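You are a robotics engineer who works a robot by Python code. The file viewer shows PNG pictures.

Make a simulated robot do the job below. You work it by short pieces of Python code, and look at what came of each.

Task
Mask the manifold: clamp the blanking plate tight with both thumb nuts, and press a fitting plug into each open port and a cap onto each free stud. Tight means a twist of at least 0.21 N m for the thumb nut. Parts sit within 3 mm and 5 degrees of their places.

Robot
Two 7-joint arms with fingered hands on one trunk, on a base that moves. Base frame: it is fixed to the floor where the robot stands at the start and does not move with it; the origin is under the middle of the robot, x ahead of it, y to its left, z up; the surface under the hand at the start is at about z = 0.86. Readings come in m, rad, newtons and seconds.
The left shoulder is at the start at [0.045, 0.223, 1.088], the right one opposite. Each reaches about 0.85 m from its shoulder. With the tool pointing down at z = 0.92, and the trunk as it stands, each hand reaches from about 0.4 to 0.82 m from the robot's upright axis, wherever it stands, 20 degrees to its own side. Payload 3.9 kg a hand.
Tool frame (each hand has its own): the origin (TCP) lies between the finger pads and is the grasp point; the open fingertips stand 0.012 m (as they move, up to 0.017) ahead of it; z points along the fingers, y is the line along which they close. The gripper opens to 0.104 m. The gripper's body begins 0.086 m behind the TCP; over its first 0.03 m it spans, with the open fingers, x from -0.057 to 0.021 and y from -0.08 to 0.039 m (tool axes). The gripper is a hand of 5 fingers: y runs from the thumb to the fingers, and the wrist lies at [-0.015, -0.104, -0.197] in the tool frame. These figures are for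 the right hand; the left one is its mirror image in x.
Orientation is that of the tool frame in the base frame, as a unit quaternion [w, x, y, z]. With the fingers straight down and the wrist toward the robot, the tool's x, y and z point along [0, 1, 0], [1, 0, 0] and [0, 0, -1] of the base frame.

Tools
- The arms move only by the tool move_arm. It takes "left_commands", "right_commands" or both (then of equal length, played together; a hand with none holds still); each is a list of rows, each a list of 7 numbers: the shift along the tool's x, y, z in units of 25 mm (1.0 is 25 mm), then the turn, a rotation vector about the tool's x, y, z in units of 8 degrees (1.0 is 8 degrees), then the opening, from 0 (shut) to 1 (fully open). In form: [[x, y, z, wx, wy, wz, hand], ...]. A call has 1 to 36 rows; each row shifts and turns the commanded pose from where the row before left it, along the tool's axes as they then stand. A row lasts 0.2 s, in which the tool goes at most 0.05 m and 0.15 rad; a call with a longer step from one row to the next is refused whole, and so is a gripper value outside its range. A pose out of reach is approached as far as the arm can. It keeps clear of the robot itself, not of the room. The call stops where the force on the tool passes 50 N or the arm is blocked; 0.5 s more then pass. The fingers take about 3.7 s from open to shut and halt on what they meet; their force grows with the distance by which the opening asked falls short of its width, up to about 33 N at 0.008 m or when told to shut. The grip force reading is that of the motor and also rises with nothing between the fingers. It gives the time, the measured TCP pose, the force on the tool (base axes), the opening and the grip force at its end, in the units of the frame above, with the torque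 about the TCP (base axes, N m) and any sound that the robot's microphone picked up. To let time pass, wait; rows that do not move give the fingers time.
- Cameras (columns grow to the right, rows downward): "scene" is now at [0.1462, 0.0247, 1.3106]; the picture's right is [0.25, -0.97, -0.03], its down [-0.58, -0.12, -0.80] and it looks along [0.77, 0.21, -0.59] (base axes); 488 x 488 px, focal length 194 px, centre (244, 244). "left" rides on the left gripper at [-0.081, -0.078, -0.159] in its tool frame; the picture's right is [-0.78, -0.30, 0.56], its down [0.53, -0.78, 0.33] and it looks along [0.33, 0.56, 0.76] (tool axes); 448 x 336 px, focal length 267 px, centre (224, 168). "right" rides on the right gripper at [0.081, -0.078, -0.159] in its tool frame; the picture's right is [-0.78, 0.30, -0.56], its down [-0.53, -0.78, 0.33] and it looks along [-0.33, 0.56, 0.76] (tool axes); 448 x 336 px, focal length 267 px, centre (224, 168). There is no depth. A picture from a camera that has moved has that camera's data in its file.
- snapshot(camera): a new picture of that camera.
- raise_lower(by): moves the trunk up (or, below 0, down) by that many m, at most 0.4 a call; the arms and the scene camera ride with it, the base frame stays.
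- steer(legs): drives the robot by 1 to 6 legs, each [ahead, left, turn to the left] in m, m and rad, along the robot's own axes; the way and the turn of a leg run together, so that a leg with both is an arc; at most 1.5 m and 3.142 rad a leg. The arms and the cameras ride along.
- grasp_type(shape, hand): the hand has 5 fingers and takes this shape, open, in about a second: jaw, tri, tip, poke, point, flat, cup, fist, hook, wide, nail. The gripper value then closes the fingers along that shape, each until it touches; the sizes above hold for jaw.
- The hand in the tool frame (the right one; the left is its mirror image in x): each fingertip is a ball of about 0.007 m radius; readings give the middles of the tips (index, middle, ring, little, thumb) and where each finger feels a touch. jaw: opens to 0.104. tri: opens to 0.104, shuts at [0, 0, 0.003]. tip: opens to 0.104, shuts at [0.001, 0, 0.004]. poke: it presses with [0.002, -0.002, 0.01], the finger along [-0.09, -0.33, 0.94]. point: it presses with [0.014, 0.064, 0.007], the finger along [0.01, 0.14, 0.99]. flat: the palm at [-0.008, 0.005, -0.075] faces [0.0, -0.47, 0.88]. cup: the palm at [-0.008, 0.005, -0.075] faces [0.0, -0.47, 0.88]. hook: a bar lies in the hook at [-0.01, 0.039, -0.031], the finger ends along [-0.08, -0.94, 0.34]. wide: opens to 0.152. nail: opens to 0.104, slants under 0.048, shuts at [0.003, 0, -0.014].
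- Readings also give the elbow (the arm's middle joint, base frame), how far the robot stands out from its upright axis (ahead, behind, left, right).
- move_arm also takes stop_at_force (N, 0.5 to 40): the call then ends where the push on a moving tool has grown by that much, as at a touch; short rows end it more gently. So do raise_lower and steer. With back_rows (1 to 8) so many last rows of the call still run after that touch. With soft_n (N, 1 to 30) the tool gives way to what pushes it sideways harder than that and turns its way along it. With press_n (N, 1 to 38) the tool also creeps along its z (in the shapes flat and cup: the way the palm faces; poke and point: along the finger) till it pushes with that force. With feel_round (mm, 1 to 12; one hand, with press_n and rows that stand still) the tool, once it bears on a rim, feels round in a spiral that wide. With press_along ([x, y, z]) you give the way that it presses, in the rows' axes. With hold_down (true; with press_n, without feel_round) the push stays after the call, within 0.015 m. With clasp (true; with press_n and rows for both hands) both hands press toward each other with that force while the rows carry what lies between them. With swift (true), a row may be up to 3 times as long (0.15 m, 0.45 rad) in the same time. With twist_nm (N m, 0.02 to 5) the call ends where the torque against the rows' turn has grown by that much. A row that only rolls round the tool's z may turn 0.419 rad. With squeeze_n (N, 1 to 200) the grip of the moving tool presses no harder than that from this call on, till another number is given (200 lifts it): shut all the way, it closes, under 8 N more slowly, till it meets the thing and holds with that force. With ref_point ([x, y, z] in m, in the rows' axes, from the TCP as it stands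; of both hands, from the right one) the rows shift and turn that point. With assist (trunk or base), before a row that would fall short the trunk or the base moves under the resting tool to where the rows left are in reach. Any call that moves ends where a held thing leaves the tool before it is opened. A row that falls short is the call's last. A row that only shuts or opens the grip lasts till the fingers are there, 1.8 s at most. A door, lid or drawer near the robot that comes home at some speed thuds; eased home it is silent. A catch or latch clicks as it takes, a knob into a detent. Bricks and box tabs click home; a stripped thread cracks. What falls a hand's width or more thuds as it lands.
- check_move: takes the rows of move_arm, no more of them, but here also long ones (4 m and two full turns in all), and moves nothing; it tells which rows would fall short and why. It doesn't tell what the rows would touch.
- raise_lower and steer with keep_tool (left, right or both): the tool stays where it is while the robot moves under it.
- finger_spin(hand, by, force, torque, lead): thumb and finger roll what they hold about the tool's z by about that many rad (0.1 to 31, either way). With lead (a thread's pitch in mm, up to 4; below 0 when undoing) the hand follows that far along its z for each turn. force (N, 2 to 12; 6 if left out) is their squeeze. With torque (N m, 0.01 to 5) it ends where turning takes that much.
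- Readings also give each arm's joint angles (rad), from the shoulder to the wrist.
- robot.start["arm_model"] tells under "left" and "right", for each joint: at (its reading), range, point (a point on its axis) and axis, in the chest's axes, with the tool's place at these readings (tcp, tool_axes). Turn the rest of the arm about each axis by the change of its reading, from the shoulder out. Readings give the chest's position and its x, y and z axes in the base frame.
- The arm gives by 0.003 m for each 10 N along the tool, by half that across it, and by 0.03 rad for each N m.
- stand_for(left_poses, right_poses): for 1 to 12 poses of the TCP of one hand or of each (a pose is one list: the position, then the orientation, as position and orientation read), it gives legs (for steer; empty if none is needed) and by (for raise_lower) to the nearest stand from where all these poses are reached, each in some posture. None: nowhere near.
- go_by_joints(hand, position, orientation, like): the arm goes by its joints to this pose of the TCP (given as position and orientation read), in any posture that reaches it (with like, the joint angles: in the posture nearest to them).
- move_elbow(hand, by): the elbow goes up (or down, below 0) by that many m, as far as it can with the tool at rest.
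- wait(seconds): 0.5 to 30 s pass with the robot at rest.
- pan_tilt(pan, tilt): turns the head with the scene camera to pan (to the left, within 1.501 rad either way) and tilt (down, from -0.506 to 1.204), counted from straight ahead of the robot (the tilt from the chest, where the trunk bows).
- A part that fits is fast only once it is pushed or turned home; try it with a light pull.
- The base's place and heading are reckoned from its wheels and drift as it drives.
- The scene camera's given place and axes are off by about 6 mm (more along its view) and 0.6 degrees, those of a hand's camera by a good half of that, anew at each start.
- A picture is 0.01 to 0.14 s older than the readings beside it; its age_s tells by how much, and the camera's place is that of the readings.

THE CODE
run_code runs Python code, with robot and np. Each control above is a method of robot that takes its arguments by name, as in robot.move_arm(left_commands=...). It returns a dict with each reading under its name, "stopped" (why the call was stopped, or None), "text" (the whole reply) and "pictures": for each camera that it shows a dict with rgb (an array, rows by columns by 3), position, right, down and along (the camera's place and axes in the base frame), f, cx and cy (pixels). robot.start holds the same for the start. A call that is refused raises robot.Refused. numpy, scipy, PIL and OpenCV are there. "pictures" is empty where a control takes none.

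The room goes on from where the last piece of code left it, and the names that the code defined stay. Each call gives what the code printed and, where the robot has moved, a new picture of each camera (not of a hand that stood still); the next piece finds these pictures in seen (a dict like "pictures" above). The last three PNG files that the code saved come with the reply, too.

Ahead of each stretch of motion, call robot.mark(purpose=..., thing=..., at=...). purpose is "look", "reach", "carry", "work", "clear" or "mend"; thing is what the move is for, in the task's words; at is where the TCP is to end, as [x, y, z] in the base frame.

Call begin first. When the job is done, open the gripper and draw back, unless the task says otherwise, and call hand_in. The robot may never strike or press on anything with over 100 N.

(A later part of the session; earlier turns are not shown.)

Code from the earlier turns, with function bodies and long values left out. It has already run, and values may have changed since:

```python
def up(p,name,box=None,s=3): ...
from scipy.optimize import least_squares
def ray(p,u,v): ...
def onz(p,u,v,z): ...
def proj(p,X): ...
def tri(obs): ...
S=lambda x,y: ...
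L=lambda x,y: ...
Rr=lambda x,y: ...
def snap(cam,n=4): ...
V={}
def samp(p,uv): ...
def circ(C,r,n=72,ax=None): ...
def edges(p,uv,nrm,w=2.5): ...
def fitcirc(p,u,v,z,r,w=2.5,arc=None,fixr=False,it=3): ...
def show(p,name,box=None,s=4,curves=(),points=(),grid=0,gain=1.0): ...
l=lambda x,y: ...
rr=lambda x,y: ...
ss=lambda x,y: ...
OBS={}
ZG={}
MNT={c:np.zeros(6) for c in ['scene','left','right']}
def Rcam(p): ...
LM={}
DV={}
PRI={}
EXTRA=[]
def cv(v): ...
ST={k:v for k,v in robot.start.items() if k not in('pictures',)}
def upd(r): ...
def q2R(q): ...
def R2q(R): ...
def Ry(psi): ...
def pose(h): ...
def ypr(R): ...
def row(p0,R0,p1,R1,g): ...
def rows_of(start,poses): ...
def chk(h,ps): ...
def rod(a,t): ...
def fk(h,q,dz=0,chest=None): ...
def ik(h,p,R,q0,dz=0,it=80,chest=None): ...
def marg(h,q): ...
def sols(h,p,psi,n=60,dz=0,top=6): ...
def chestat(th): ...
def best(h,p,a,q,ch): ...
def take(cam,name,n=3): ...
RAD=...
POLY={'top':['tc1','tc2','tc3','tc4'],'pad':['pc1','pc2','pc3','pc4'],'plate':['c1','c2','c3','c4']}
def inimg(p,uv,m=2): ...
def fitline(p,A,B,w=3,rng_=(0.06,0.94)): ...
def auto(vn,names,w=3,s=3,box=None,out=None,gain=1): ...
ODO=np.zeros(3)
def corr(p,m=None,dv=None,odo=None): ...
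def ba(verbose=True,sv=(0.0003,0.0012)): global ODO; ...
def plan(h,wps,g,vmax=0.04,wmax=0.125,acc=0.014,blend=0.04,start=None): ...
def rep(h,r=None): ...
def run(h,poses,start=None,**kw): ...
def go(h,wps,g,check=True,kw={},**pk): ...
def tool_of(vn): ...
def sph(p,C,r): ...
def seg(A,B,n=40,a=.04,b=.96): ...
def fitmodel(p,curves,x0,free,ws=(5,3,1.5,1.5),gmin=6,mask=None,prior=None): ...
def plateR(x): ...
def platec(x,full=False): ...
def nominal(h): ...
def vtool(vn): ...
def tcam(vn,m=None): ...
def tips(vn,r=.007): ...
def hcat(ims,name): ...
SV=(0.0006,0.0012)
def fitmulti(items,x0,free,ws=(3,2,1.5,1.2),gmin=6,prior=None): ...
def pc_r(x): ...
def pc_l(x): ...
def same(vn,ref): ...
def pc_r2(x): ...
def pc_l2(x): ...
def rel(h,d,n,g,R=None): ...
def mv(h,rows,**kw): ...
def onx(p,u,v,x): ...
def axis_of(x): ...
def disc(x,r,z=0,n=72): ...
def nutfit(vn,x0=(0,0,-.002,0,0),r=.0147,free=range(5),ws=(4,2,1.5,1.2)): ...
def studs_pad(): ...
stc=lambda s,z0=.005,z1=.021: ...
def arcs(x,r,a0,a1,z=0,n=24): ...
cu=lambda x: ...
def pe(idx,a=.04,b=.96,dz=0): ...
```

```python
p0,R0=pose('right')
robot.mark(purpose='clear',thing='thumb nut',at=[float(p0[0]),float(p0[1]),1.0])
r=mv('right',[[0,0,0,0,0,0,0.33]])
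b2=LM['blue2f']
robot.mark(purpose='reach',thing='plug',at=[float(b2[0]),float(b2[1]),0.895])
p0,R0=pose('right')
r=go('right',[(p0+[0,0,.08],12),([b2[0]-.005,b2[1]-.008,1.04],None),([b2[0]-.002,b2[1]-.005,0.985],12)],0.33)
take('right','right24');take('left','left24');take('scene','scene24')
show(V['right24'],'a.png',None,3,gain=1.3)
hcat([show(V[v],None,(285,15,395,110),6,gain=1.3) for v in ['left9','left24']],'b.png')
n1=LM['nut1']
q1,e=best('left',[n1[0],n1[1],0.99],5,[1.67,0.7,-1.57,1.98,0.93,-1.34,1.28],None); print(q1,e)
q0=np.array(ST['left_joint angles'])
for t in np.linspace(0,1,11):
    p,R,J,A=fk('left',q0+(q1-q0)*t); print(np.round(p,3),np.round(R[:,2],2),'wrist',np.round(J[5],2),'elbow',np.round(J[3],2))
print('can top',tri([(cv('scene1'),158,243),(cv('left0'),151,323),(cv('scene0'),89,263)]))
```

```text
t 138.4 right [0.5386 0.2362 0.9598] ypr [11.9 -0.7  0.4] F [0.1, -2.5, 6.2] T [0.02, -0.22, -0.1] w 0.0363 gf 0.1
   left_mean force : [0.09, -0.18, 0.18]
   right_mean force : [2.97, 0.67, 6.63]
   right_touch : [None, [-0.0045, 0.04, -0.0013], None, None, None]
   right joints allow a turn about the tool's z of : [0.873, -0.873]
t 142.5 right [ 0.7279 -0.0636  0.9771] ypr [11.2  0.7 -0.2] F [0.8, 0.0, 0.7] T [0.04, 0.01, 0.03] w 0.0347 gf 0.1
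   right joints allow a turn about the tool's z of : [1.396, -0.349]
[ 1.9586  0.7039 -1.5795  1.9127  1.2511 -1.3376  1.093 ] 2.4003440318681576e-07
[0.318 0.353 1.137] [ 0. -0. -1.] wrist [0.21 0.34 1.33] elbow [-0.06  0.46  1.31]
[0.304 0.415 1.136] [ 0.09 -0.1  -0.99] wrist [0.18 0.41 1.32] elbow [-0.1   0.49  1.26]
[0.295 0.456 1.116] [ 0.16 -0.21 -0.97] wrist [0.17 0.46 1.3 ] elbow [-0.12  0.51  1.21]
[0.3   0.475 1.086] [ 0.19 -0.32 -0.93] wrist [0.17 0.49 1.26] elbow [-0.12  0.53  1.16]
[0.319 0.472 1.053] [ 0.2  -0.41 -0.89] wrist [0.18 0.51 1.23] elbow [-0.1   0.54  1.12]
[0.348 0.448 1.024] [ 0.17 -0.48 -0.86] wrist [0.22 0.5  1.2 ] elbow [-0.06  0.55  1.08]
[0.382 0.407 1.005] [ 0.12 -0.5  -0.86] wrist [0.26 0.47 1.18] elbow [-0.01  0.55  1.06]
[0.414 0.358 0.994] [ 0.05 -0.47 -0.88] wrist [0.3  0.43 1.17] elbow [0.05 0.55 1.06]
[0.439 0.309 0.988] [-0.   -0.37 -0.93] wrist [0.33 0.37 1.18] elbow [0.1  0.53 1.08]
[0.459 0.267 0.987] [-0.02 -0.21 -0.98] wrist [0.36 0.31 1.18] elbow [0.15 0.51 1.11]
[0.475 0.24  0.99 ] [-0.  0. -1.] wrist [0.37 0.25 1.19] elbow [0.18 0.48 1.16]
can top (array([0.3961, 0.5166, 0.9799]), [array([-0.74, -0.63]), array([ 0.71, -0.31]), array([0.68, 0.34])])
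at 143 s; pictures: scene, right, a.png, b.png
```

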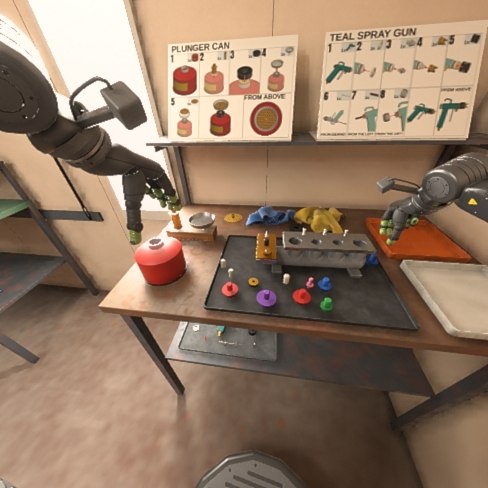

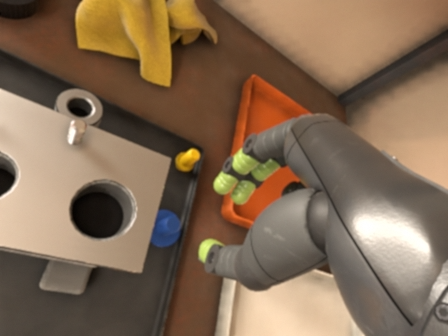

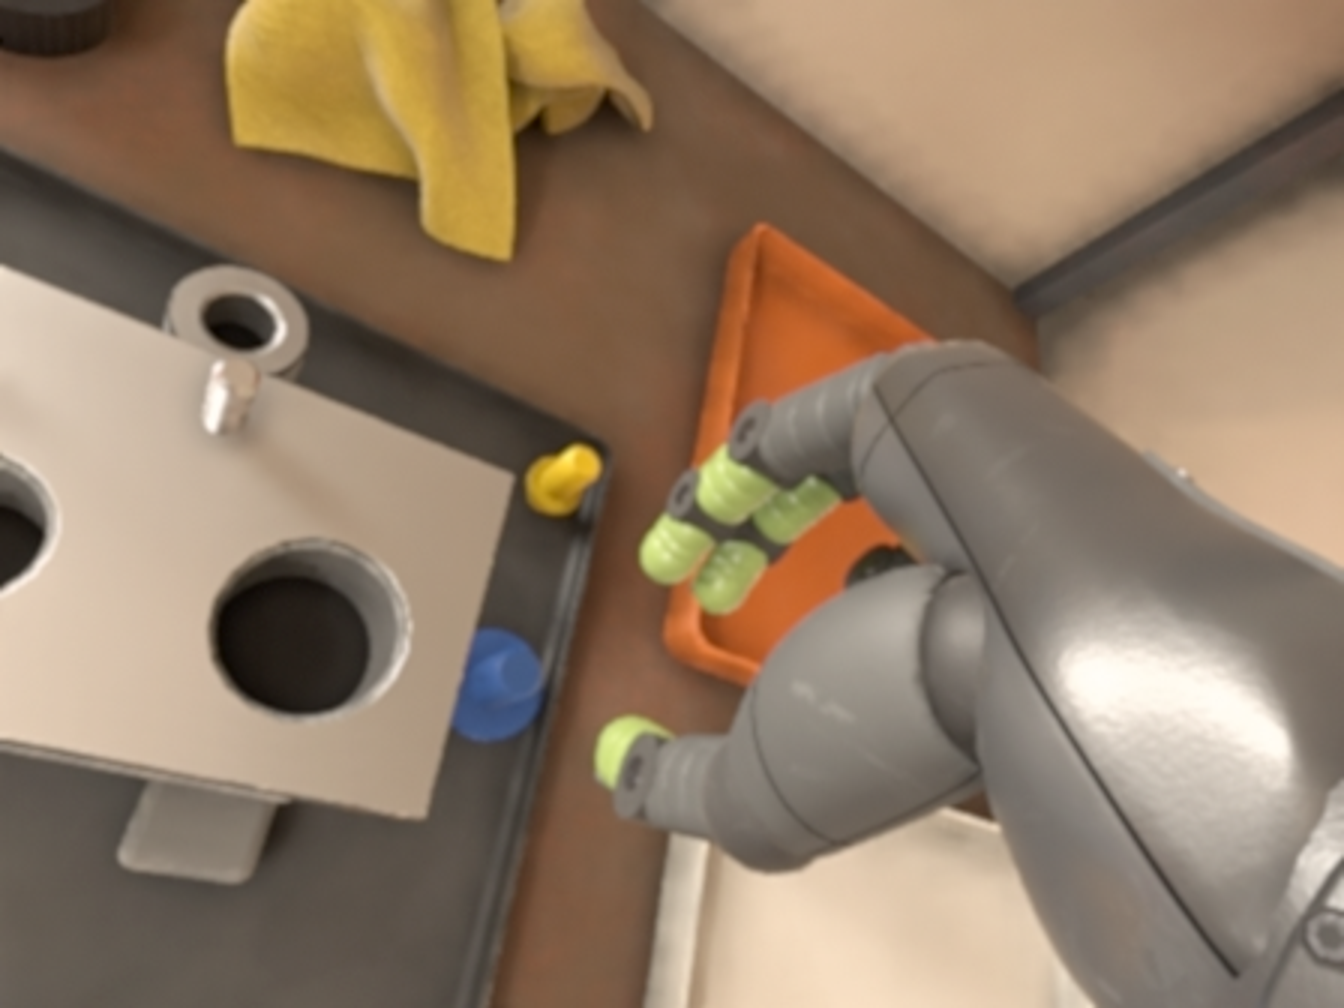

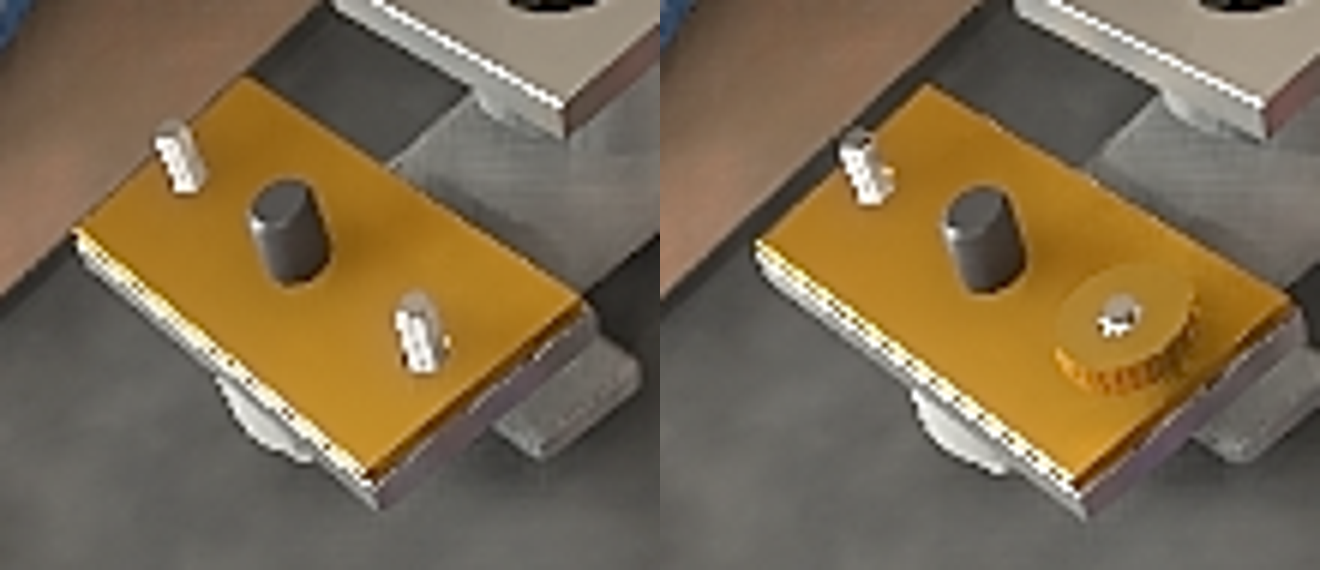

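```python
def overlay(vn,name,box=None,s=3,names=None,gain=1.2,extra=[]):
    p=cv(vn); names=names or [n for n in RAD if n not in('h1','h2','nut2','big')]
    ok=lambda X:(X-p['position'])@p['along']>0.03
    return show(p,name,box,s,[proj(p,circ(LM[n],RAD[n])) for n in names if ok(LM[n])]+[proj(p,np.array([LM[k] for k in POLY[g]])) for g in('top','pad') if all(ok(LM[k]) for k in POLY[g])]+[proj(p,e) for e in extra],gain=gain)
overlay('left24','a.png',(230,0,448,240),5)
overlay('scene24','b.png',(195,215,425,335),6)
overlay('right24','c.png',(0,60,230,300),5)
print(ST['robot x, y, heading'],ST['left_position'],ST['chest position'])
```

```text
[-0.0007, 0.0007, 0.256] [0.318, 0.3543, 1.1338] [0.0051, 0.0019, 1.0921]
at 143 s; pictures: a.png, b.png, c.png
```

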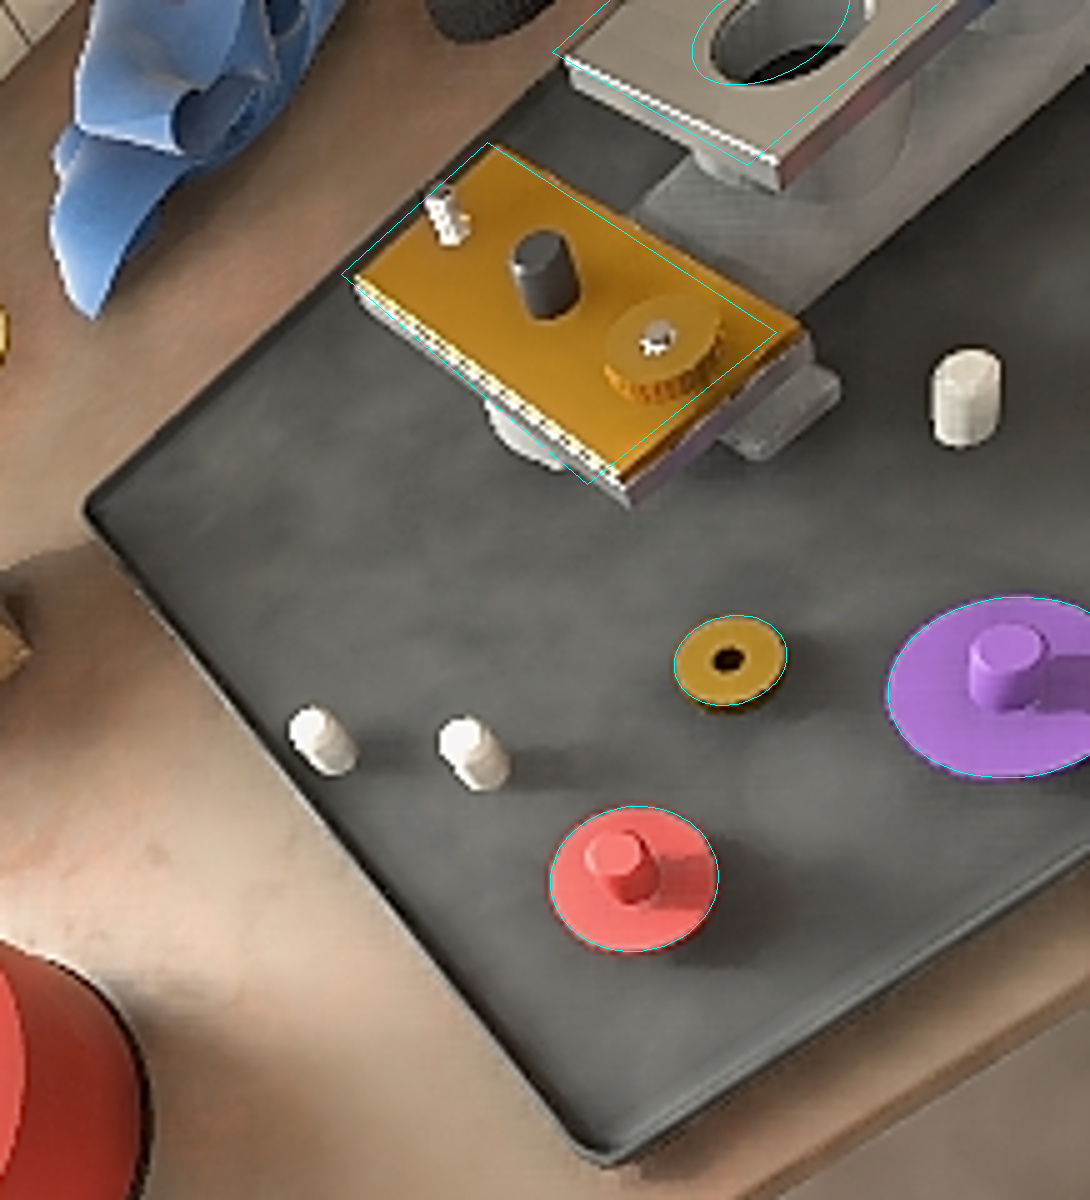

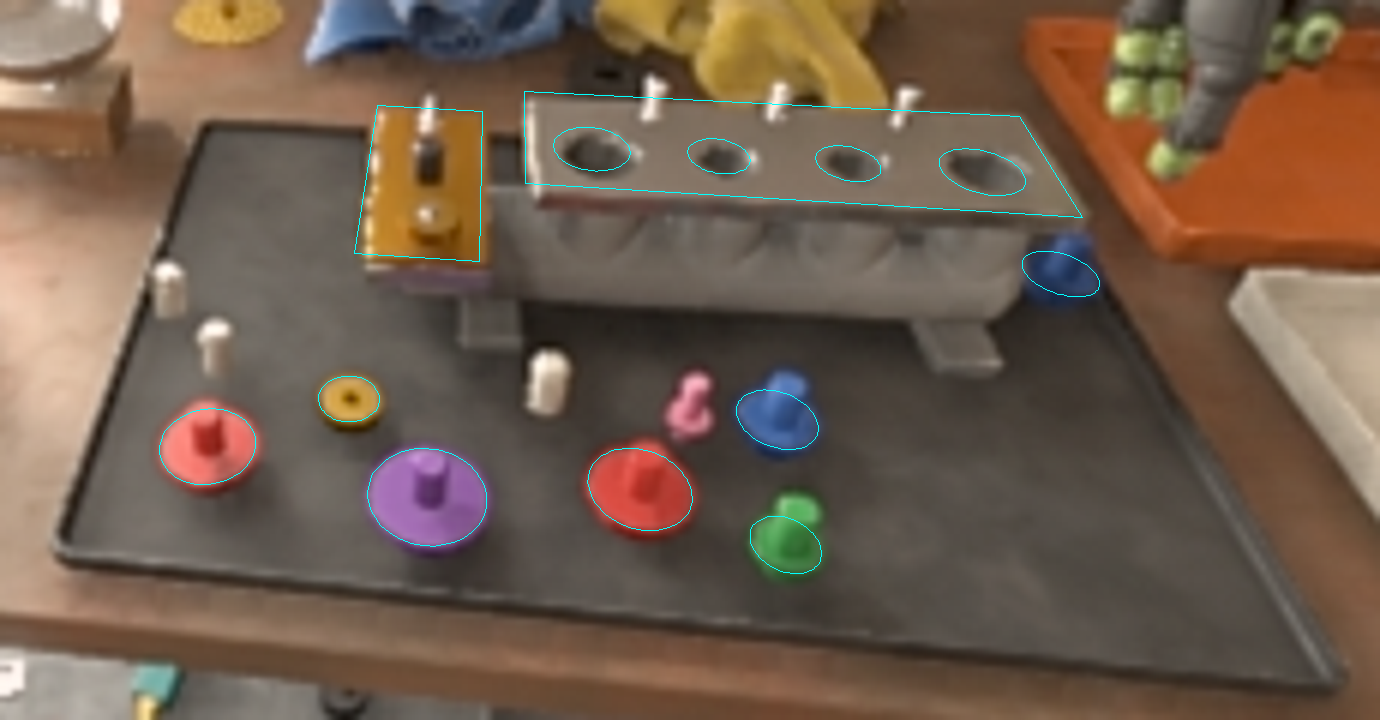

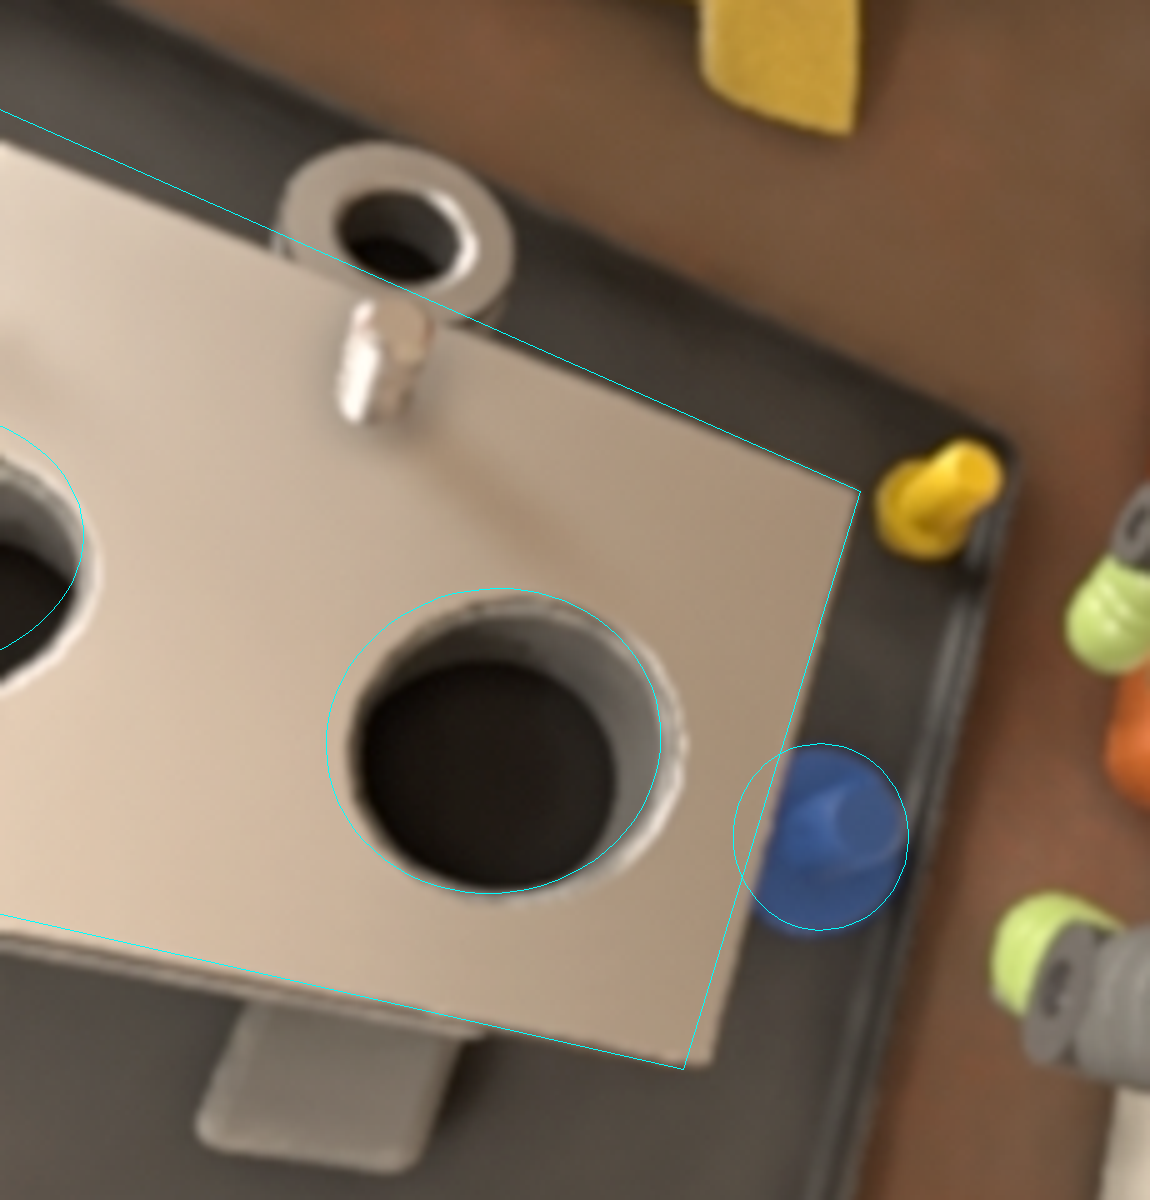

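```python
bs={'boss1':[('right0',55/4,301/4),('right1',617/5,70+309/5),('right16',757/3,293/3),('right8',950/3,935/3)],
    'boss2':[('right0',349/4,393/4),('right1',867/5,70+441/5),('right9',179/3,207/3)]}
for n,o in bs.items(): print(n,*tri([(cv(v),u,w) for v,u,w in o]))
ims=[]
for vn,c in [('right0',(14,75)),('right0',(87,98)),('right1',(123,132)),('right1',(173,158))]:
    ims.append(show(V[vn],None,(c[0]-15,c[1]-15,c[0]+15,c[1]+15),12,gain=1.2,grid=5))
hcat(ims,'a.png')
hcat([show(V['right16'],None,(215,75,345,135),7,gain=1.2,grid=10),show(V['right8'],None,(290,290,335,336),9,gain=1.2,grid=10)],'b.png')
hcat([show(V['right24'],None,(165,140,210,180),9,gain=1.2,grid=10),show(V['right23'],None,(265,296,340,336),7,gain=1.2,grid=10),show(V['left0'],None,(364,98,394,128),11,gain=1.2,grid=10),show(V['scene24'],None,(298,272,322,296),13,gain=1.2,grid=10)],'c.png')
```

```text
boss1 [0.6894 0.1545 0.9579] [array([-0.3 ,  0.07]), array([5.33, 4.36]), array([39.21,  2.78]), array([-31.52, -43.17])]
boss2 [0.7542 0.0717 0.9128] [array([-0.52, -0.05]), array([ 0.75, -0.48]), array([-0.33,  1.7 ])]
at 143 s; pictures: a.png, b.png, c.png
```

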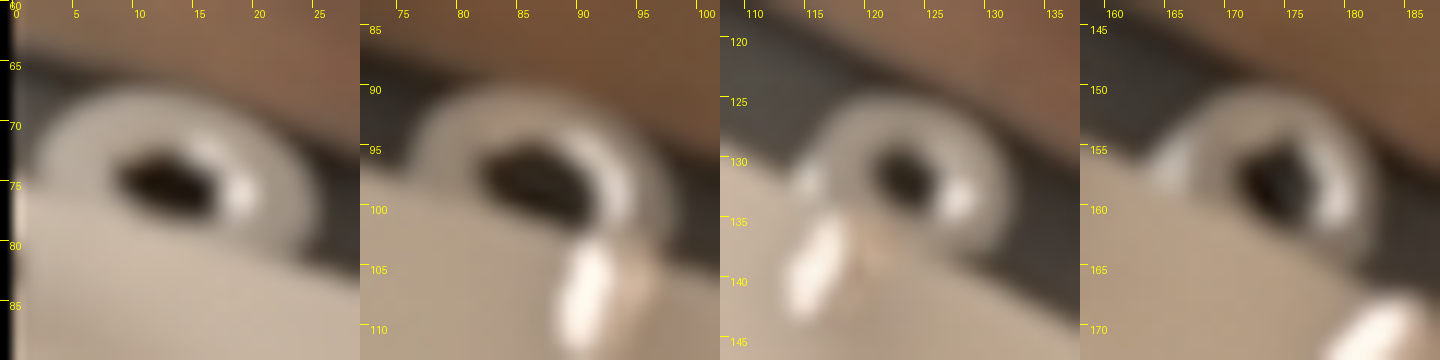

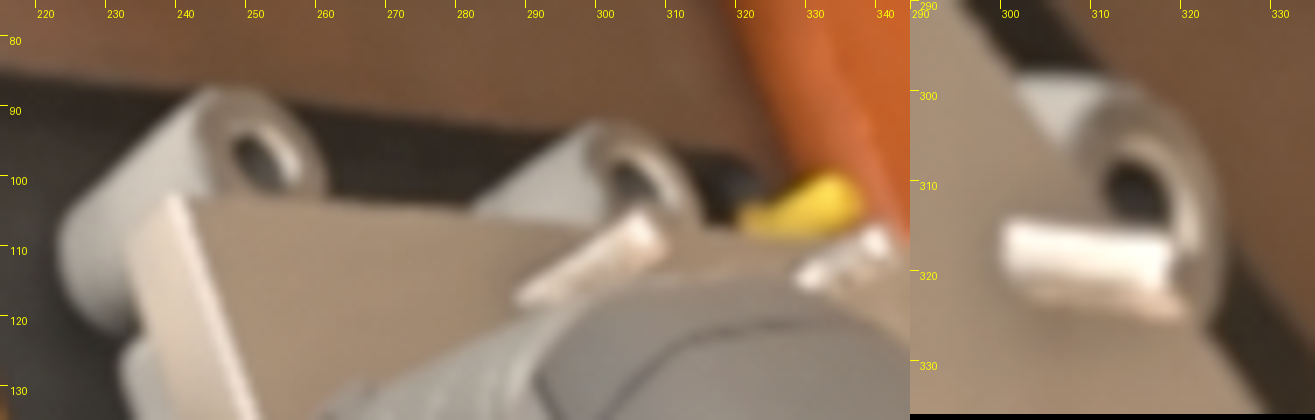

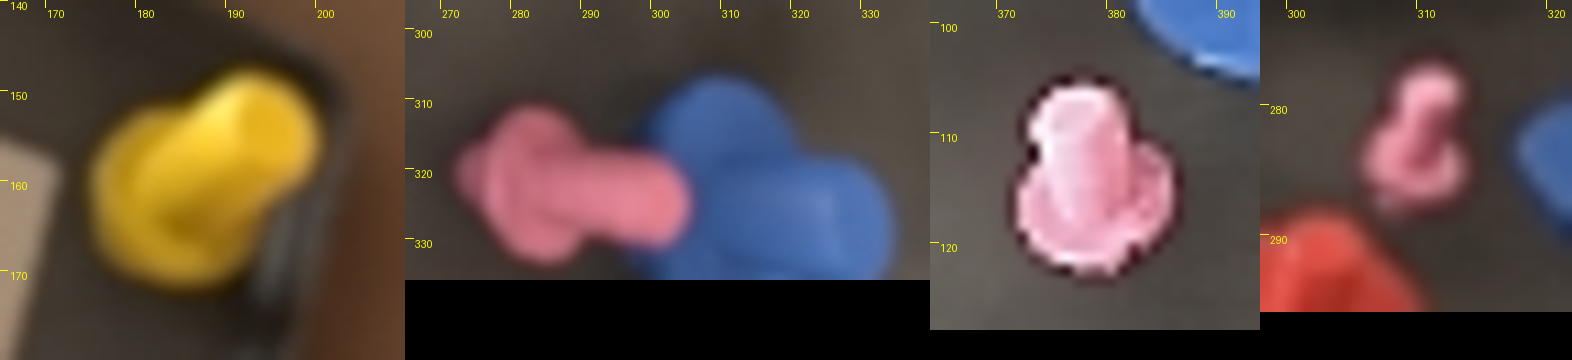

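```python
MAN={'port1','port2','port3','port4','big','tc1','tc2','tc3','tc4','pc1','pc2','pc3','pc4','sn','sf','boss1','boss2','s1','s2','s3','k1','k2','k3','k4'}
EP=[np.zeros(3),np.array([-.004,-.003,.03])]; MC=np.array([.65,.09,0])
def mxf(X,e): return (X-MC)@rod([0,0,1],e[2]).T+MC+[e[0],e[1],0]
def W(n,ep=-1): return mxf(LM[n],EP[ep]) if n in MAN else LM[n]
for v in V: V[v]['ep']=1 if v.endswith('24') else 0
def take(cam,name,n=3):
    V[name]=snap(cam,n); V[name]['st']=dict(ST); V[name]['ep']=len(EP)-1; return V[name]
def ba(verbose=False,sv=SV):
    global ODO
    views=sorted({v for v,_ in OBS}); lms=sorted({n for _,n in OBS}); zg=sorted({ZG.get(n,n) for n in lms}); cams=list(MNT)
    for n in lms:
        if n not in LM:
            o=[(cv(v),*OBS[v,m][:2]) for v,m in OBS if m==n]
            same_=[LM[k][2] for k in LM if ZG.get(k,k)==ZG.get(n,n)]
            LM[n]=onz(*o[0],same_[0]) if same_ else (tri(o)[0] if len(o)>1 else onz(*o[0],0.89))
    x0=np.concatenate([*[MNT[c] for c in cams],*[DV.get(v,np.zeros(6)) for v in views],*[LM[n][:2] for n in lms],[np.mean([LM[n][2] for n in lms if ZG.get(n,n)==g]) for g in zg],*EP[1:],ODO])
    i1=18;i2=i1+6*len(views);i3=i2+2*len(lms);i4=i3+len(zg)
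    zi=np.array([zg.index(ZG.get(n,n)) for n in lms]); im=np.array([n in MAN for n in lms])
    ob={v:([lms.index(n) for w,n in OBS if w==v],np.array([OBS[w,n] for w,n in OBS if w==v])) for v in views}
    def un(x): return x[:i1].reshape(3,6),x[i1:i2].reshape(-1,6),np.c_[x[i2:i3].reshape(-1,2),x[i3:i4][zi]],x[i4:-3].reshape(-1,3)
    cache={}
    def f(x):
        m,dv,X,ep=un(x); r=[x[-3:]/[.004,.004,.01],ep.ravel()/.05]
        XE=[X]+[np.where(im[:,None],mxf(X,e),X) for e in ep]
        for j,v in enumerate(views):
            mm=m[cams.index(V[v]['cam'])]; key=(v,mm.tobytes(),dv[j].tobytes(),x[-3:].tobytes())
            if key not in cache: cache[key]=corr(V[v],mm,dv[j],x[-3:])
            ii,o=ob[v]; r.append(((proj(cache[key],XE[V[v]['ep']][ii])-o[:,:2])/o[:,2:]).ravel())
        for j,c in enumerate(cams): r.append(m[j]/((1 if c=='scene' else .6)*np.array([.004,.004,.007,.007,.007,.007])))
        r.append((dv/np.array([sv[0]]*3+[sv[1]]*3)).ravel())
        r.append([(X[lms.index(n),a]-val)/s for (n,a),(val,s) in PRI.items()])
        for e in EXTRA: r.append(e(dict(zip(cams,m)),dict(zip(lms,X))))
        return np.concatenate(r)
    s=least_squares(f,x0,loss='soft_l1',f_scale=2,x_scale=1e-3,max_nfev=20)
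    m,dv,X,ep=un(s.x); sd=np.sqrt(np.diag(np.linalg.pinv(s.jac.T@s.jac))); sm,_,sX,se=un(sd); ODO=s.x[-3:]
    for j,c in enumerate(cams): MNT[c]=m[j]
    for j,v in enumerate(views): DV[v]=dv[j]
    for j,n in enumerate(lms): LM[n]=X[j]
    EP[1:]=list(ep)
    print('cost',round(2*s.cost,1),'dof',len(s.fun)-len(x0),'ep',np.round(ep[-1]*1000,1),np.round(se[-1]*1000,1),'L',np.round(m[1]*1000,1),'R',np.round(m[2]*1000,1))
    for j,n in enumerate(lms):
        if verbose is True or (verbose and n in verbose): print(n,W(n),np.round(sX[j]*1000,1))
    for (v,n),o in OBS.items():
        e=proj(cv(v),W(n,V[v]['ep']))-o[:2]
        if np.abs(e).max()>3*o[2]: print('  big resid',v,n,np.round(e,1))
_auto=auto; _overlay=overlay
def withep(fn):
    def g(vn,*a,**k):
        global LM
        old=LM; LM={n:W(n,V[vn]['ep']) for n in old}
        try: return fn(vn,*a,**k)
        finally: LM=old
    return g
auto=withep(_auto); overlay=withep(_overlay)
def A(vn,names,w=3): auto(vn,names,w=w,s=1,out='/tmp/x.jpg')
for k in ['s1','s2','s3']: ZG[k]='stud'
for k in ['cap1','cap2','cap3']: ZG[k]='cap'
man={'boss1':[('right0',13.8,75.2),('right1',123.8,132.2),('right16',252.4,97.9)],
 'boss2':[('right0',87.3,98.6),('right1',174,158.5),('right16',306.6,101.6),('right8',316.2,313.8),('right24',404/5,60+238/5)],
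 'yellowt':[('right24',194.7,155.8),('right9',178.6,102.8),('right0',145.5,115.5)],
 'yellowf':[('right24',184.6,161.6),('right0',141.6,119.5)],
 'pinkt':[('left0',377.3,109),('scene24',311,278.8),('right1',405/5,70+798/5)],
 'pinkf':[('left0',378.9,116),('scene24',309.8,284.3),('right1',395/5,70+812/5)]}
for n,o in man.items():
    for v,u,w in o: OBS[v,n]=(u,w,0.5)
A('left24',['nut1','red1f','purplef']);A('scene24',['red1f','purplef','red2f','blue1f'],2)
OBS['right24','tc3']=(711/5,60+1066/5,.5);OBS['right24','tc4']=(859/5,60+492/5,.5);OBS['left24','tc2']=(230+779/5,166/5,.6);OBS['left24','tc1']=(230+566/5,58/5,.6)
OBS['left24','sn']=(285+(1123-660)/6,15+304/6,.4)
f=fitcirc(cv('right24'),164,227.5,LM['blue2f'][2],.0182,w=2,arc=[(-100,-50),(20,110)],fixr=True); OBS['right24','blue2f']=(*f['uv'],0.4)
ba()
A('left24',['port1']);A('right24',['port4','top']);A('scene24',['top'],1.5)
ba(['boss1','boss2','yellowt','yellowf','pinkt','pinkf','sn','blue2f','port1','port4'])
p=cv('right24')
for r_,arc in [(.0085,[(170,370)]),(.015,[(190,370)])]:
    f=fitcirc(p,*proj(p,W('boss2')),LM['boss2'][2],r_,w=2,arc=arc); print('boss2',f['r']*2000,f['C'],f['rms'])
f=fitcirc(p,*proj(p,W('yellowf')),LM['yellowf'][2],.011,w=2,arc=[(20,250)]); print('yellow',f['r']*2000)
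p=cv('left0');f=fitcirc(p,*proj(p,W('pinkf')),LM['pinkf'][2],.01,w=2,arc=[(-40,200)]); print('pink',f['r']*2000)
ims=[]
for vn,n,hw,s in [('right24','boss2',30,7),('right0','boss1',15,14),('right0','boss2',15,14)]:
    p=cv(vn); X=W(n,V[vn]['ep']); c=proj(p,X); ims.append(show(p,None,(c[0]-hw,c[1]-hw,c[0]+hw,c[1]+hw),s,[proj(p,circ(X,r_)) for r_ in (.006,.0085,.015)],gain=1.2))
hcat(ims,'a.png');ims=[]
for vn,n,hw,s in [('right16','boss1',15,12),('right16','boss2',15,12),('right1','boss1',15,12),('right1','boss2',15,12)]:
    p=cv(vn); X=W(n,V[vn]['ep']); c=proj(p,X); ims.append(show(p,None,(c[0]-hw,c[1]-hw,c[0]+hw,c[1]+hw),s,[proj(p,circ(X,r_)) for r_ in (.006,.0085,.015)],gain=1.2))
hcat(ims,'b.png')
```

```text
left24 nut1 [0.1 0.3] d=28.6 rms 0.09px 
left24 red1f [-0.2  0.4] d=44.8 rms 0.09px 
left24 purplef [0.2 0.3] d=52.9 rms 0.09px 
scene24 red1f [ 0.5 -0.7] d=45.5 rms 0.10px 
scene24 purplef [ 0.  -0.9] d=53.3 rms 0.10px 
scene24 red2f [ 0.3 -0.7] d=46.2 rms 0.14px 
scene24 blue1f [ 0.5 -0.6] d=36.5 rms 0.11px 
cost 167.4 dof 334 ep [-1.7 -3.5 35.9] [0.4 0.4 2.5] L [-1.6 -1.2  1.  -1.2 -2.7  0.7] R [-0.   0.3  2.1  0.9 -8.1  4. ]
  big resid left1 pc1 [-0.9  0.6]
left24 port1 [0.9 0.3] d=38.9 rms 0.09px 
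right24 port4 [0.6 0.5] d=37.4 rms 0.23px 
right24 tc4 [-0.5  0.2] 17 50
scene24 tc1 [-0.6 -0.2] 50 40
scene24 tc2 [-1.  0.] 50 50
scene24 tc3 [0.1 0.1] 50 50
scene24 tc4 [0.2 0.1] 40 50
cost 180.1 dof 346 ep [-1.8 -3.3 35.1] [0.4 0.3 2.3] L [-1.6 -1.3  1.2 -1.5 -2.4  0.4] R [-0.   0.3  2.1  1.  -8.2  4. ]
blue2f [ 0.7304 -0.0555  0.8809] [0.8 0.8 2.1]
boss1 [0.7073 0.1711 0.9161] [0.9 0.8 2.3]
boss2 [0.7516 0.0703 0.9153] [0.9 0.8 2.3]
pinkf [0.5388 0.0931 0.8815] [1.  0.7 2.9]
pinkt [0.5394 0.0933 0.9026] [1.  0.7 2.8]
port1 [0.614  0.1707 0.9588] [0.7 0.6 2.1]
port4 [ 0.6876 -0.0005  0.9588] [0.7 0.7 2.1]
sn [0.5355 0.2286 0.9596] [0.6 0.5 2.1]
yellowf [ 0.7981 -0.0283  0.8901] [6.2 1.2 9.6]
yellowt [ 0.8049 -0.0307  0.9013] [4.  1.1 5.4]
  big resid left1 pc1 [-0.9  0.6]
boss2 18.584693392869692 [0.7507 0.0702 0.9153] 0.09150403613578974
boss2 34.462585443326994 [0.7516 0.0705 0.9153] 0.07253040482412508
yellow 21.803640780081373
pink 18.92743275749242
at 143 s; pictures: a.png, b.png
```

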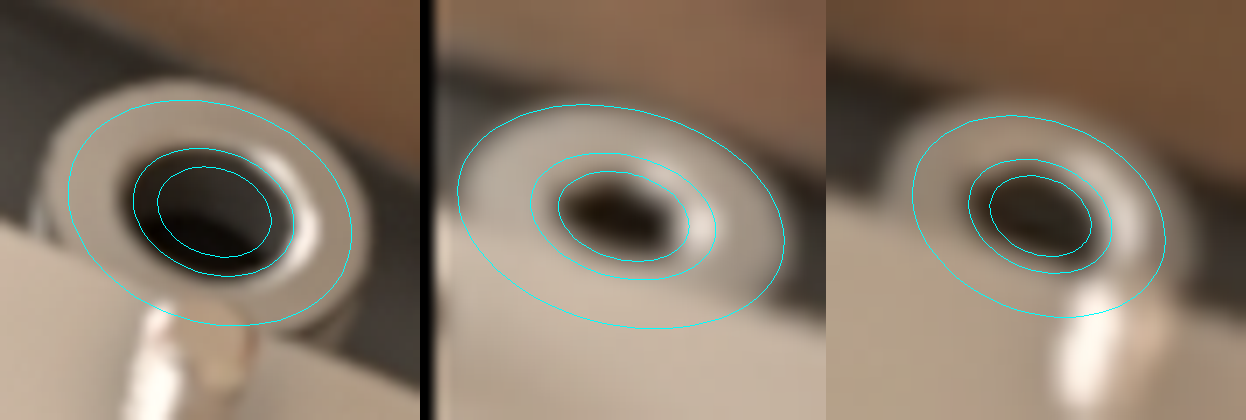

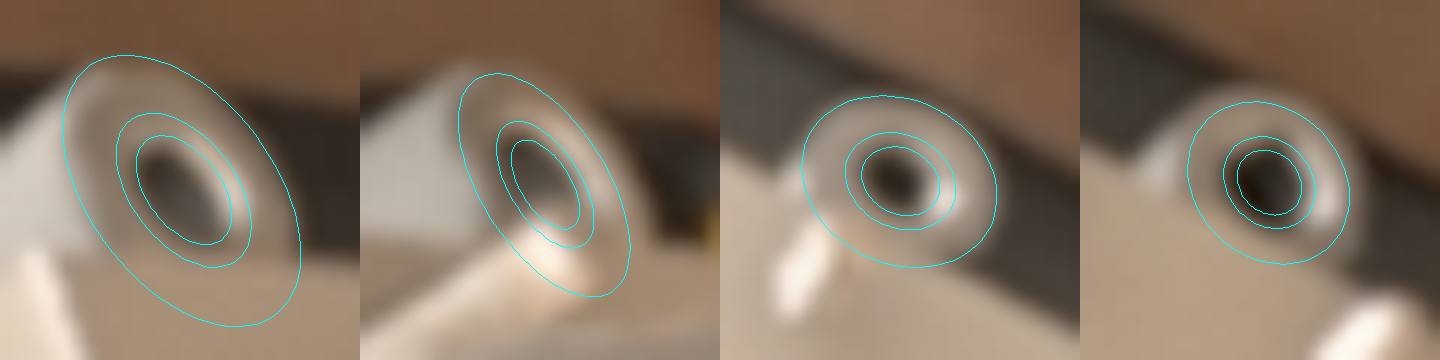

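```python
n1=LM['nut1']
robot.mark(purpose='reach',thing='thumb nut',at=[float(n1[0]),float(n1[1]),0.878])
r=upd(robot.grasp_type(shape='tip',hand='left'))
q1,e=best('left',[n1[0],n1[1],1.04],0,q1,None); print(q1,e)
r=upd(robot.go_by_joints(hand='left',position=[float(n1[0]),float(n1[1]),1.04],orientation=[float(x) for x in R2q(Ry(0))],like=[float(x) for x in q1])); rep('left',r)
print(ST['left_joint angles'],ST['left_elbow'],ST['chest position'],ST['right_position'])
take('left','left25')
overlay('left25','a.png',None,3)
```

```text
[ 2.0615  0.7021 -1.5617  1.8434  1.3992 -1.3315  0.9352] 2.554467478673336e-07
t 148.5 left [0.475  0.2405 1.0396] ypr [0.  0.2 0. ] F [0.2, -1.4, 0.5] T [0.02, 0.03, 0.01] w 0.0979 gf 0.1
[2.018, 0.702, -1.499, 1.852, 1.379, -1.375, 0.934] [0.1764, 0.4787, 1.1753] [0.0082, 0.0018, 1.0915] [0.7293, -0.0661, 0.9775]
at 149 s; pictures: scene, left, a.png
```

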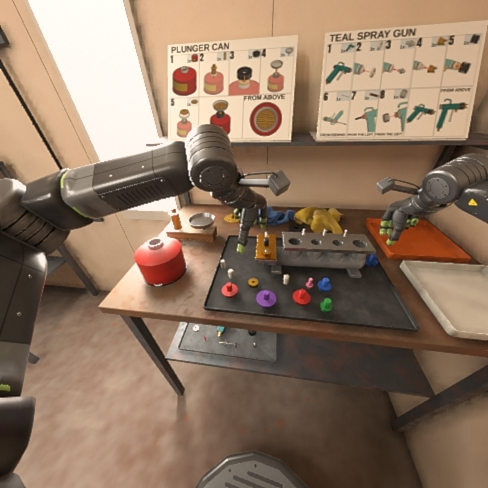

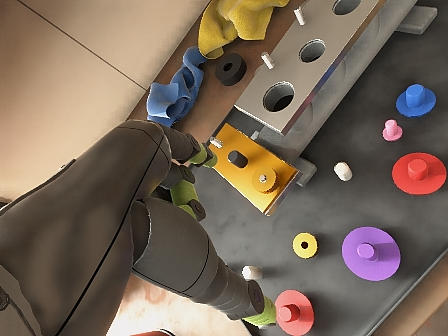

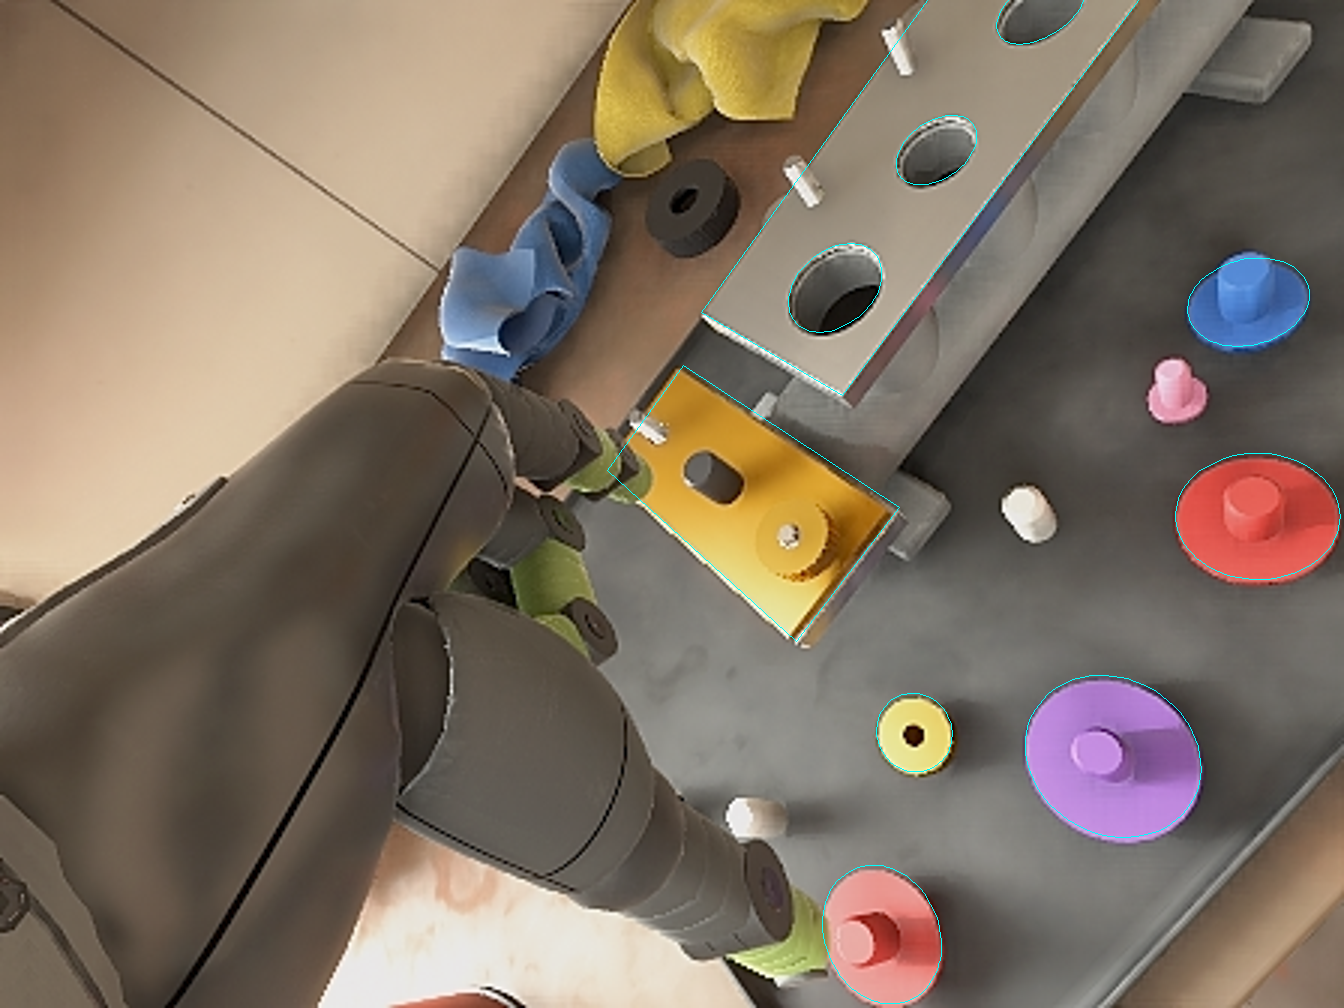

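```python
RAD['nut1']=.0143
A('left25',['nut1','red1f','purplef','red2f','blue1f','port1','port2','top'],2)
OBS['left25','sn']=(787/3,535/3,.5)
ba(['nut1','pc4','pc3','sn'])
n1=LM['nut1']
for a in [60,68,75]:
    print(a,'corner in tool',Ry(a).inv().apply(W('pc4')-[n1[0],n1[1],.878]))
    q,e=best('left',[n1[0],n1[1],.878],a,ST['left_joint angles'],None); print(np.round(q,2),e)
    print(robot.check_move(left_commands=rows_of(pose('left'),plan('left',[([n1[0],n1[1],.985],a),([n1[0],n1[1],.878],a)],0.4)))['text'][:200])
```

```text
left25 nut1 [-1.4  0.4] d=28.6 rms 0.09px 
left25 red1f [-1.3  0.5] d=44.5 rms 0.09px 
left25 purplef [-1.4  0.7] d=52.6 rms 0.08px 
left25 red2f [-1.4  1. ] d=44.8 rms 0.08px 
left25 blue1f [-1.1  0.9] d=35.8 rms 0.07px 
left25 port1 [-1.4  0.7] d=38.2 rms 0.13px 
left25 port2 [-1.4  1. ] d=29.2 rms 0.25px 
left25 tc1 [0.3 0.4] 42 21
left25 tc2 [ 0.5 -0.3] 32 42
cost 196.7 dof 366 ep [-1.5 -3.5 35.2] [0.3 0.3 1.9] L [-2.  -1.4  1.6 -0.9 -1.4  0.8] R [-0.1  0.4  2.2  0.9 -8.   4.5]
nut1 [0.4746 0.2396 0.88  ] [0.4 0.4 2.1]
pc3 [0.5328 0.1938 0.9344] [0.5 0.5 2.1]
pc4 [0.5085 0.2496 0.9344] [0.5 0.5 2.1]
sn [0.5356 0.2283 0.9597] [0.6 0.5 2.1]
  big resid left1 pc1 [-0.9  0.6]
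  big resid scene24 tc2 [ 1.  -0.1]
60 corner in tool [-0.0244  0.0256 -0.0564]
[ 2.05  0.34 -2.05  1.79  1.3  -1.53  2.23] 3.3668994294887223e-07
every row is in reach
left fingertips at the last pose, as now bent (base frame): [[0.504, 0.289, 0.877], [0.465, 0.24, 0.925], [0.449, 0.244, 0.933], [0.439, 0.25, 0.94], [0.445, 0.187, 0.876]]
68 corner in tool [-0.0277  0.022  -0.0564]
[ 2.04  0.3  -2.04  1.73  1.37 -1.6   2.32] 3.5306573210269e-07
every row is in reach
left fingertips at the last pose, as now bent (base frame): [[0.496, 0.292, 0.877], [0.465, 0.238, 0.926], [0.448, 0.241, 0.934], [0.438, 0.245, 0.941], [0.452, 0.183, 0.877]]
75 corner in tool [-0.0302  0.0184 -0.0564]
[ 2.08  0.24 -2.1   1.67  1.47 -1.59  2.4 ] 3.6193019479754693e-07
every row is in reach
left fingertips at the last pose, as now bent (base frame): [[0.49, 0.295, 0.876], [0.465, 0.237, 0.925], [0.448, 0.237, 0.933], [0.438, 0.24, 0.94], [0.459, 0.181, 0.876]]
at 152 s; pictures: scene
```

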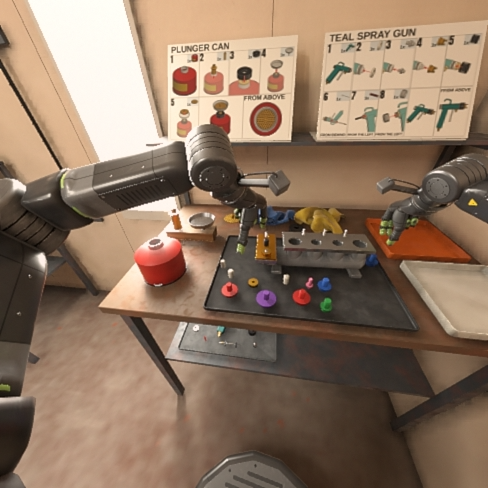

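```python
def gov(h,vn,wps,g,kw={},**pk):
    s0=vtool(vn) if vn else pose(h); ps=plan(h,wps,g,start=s0,**pk)
    t=robot.check_move(**{h+'_commands':rows_of(s0,ps)})['text']
    if 'every row is in reach' not in t: print(t); raise RuntimeError('reach')
    return run(h,ps,start=s0,**kw)
r=gov('left','left25',[([n1[0]-.003,n1[1],.98],72),([n1[0]-.002,n1[1],.925],72)],0.40,vmax=0.025,acc=0.009)
take('left','left26');take('scene','scene26')
A('left26',['nut1','red1f','purplef'],4); ba(['nut1'])
s0=vtool('left26'); print(s0[0],ypr(s0[1]),ST['left_fingertips'])
p=cv('left26')
show(p,'a.png',None,3,tips('left26')+[proj(p,circ(LM[n],RAD[n])) for n in ['nut1','red1f','purplef']]+[proj(p,np.array([W(k) for k in POLY['pad']]))])
```

```text
t 157.3 left [0.4729 0.2385 0.9257] ypr [72.1  0.   0. ] F [0.3, 0.1, -0.6] T [0.01, 0.02, 0.01] w 0.0401 gf 0.1
   left joints allow a turn about the tool's z of : [4.712, -1.396]
left26 nut1 [ 0.6 -3.3] d=28.3 rms 0.10px 
left26 red1f [-0.3 -1.4] d=48.7 rms 0.67px REJ
left26 purplef [ 0.9 -2.8] d=52.1 rms 0.09px 
cost 204.2 dof 370 ep [-1.5 -3.5 35. ] [0.3 0.3 1.9] L [-2.7 -2.4  2.6 -1.5  1.1  3. ] R [-0.   0.7  3.   0.  -8.   5.4]
nut1 [0.4751 0.2394 0.8792] [0.4 0.4 2.1]
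  big resid left1 pc1 [-1.   0.5]
  big resid scene24 tc2 [ 1.  -0.1]
[0.4733 0.2383 0.9249] [72.018  -0.1072  0.0715] [[0.0002, 0.0265, 0.0042], [0.0089, -0.0035, -0.0468], [0.0246, -0.0076, -0.0556], [0.0359, -0.0084, -0.0616], [0.0002, -0.0285, 0.003]]
at 157 s; pictures: scene, left, a.png
```

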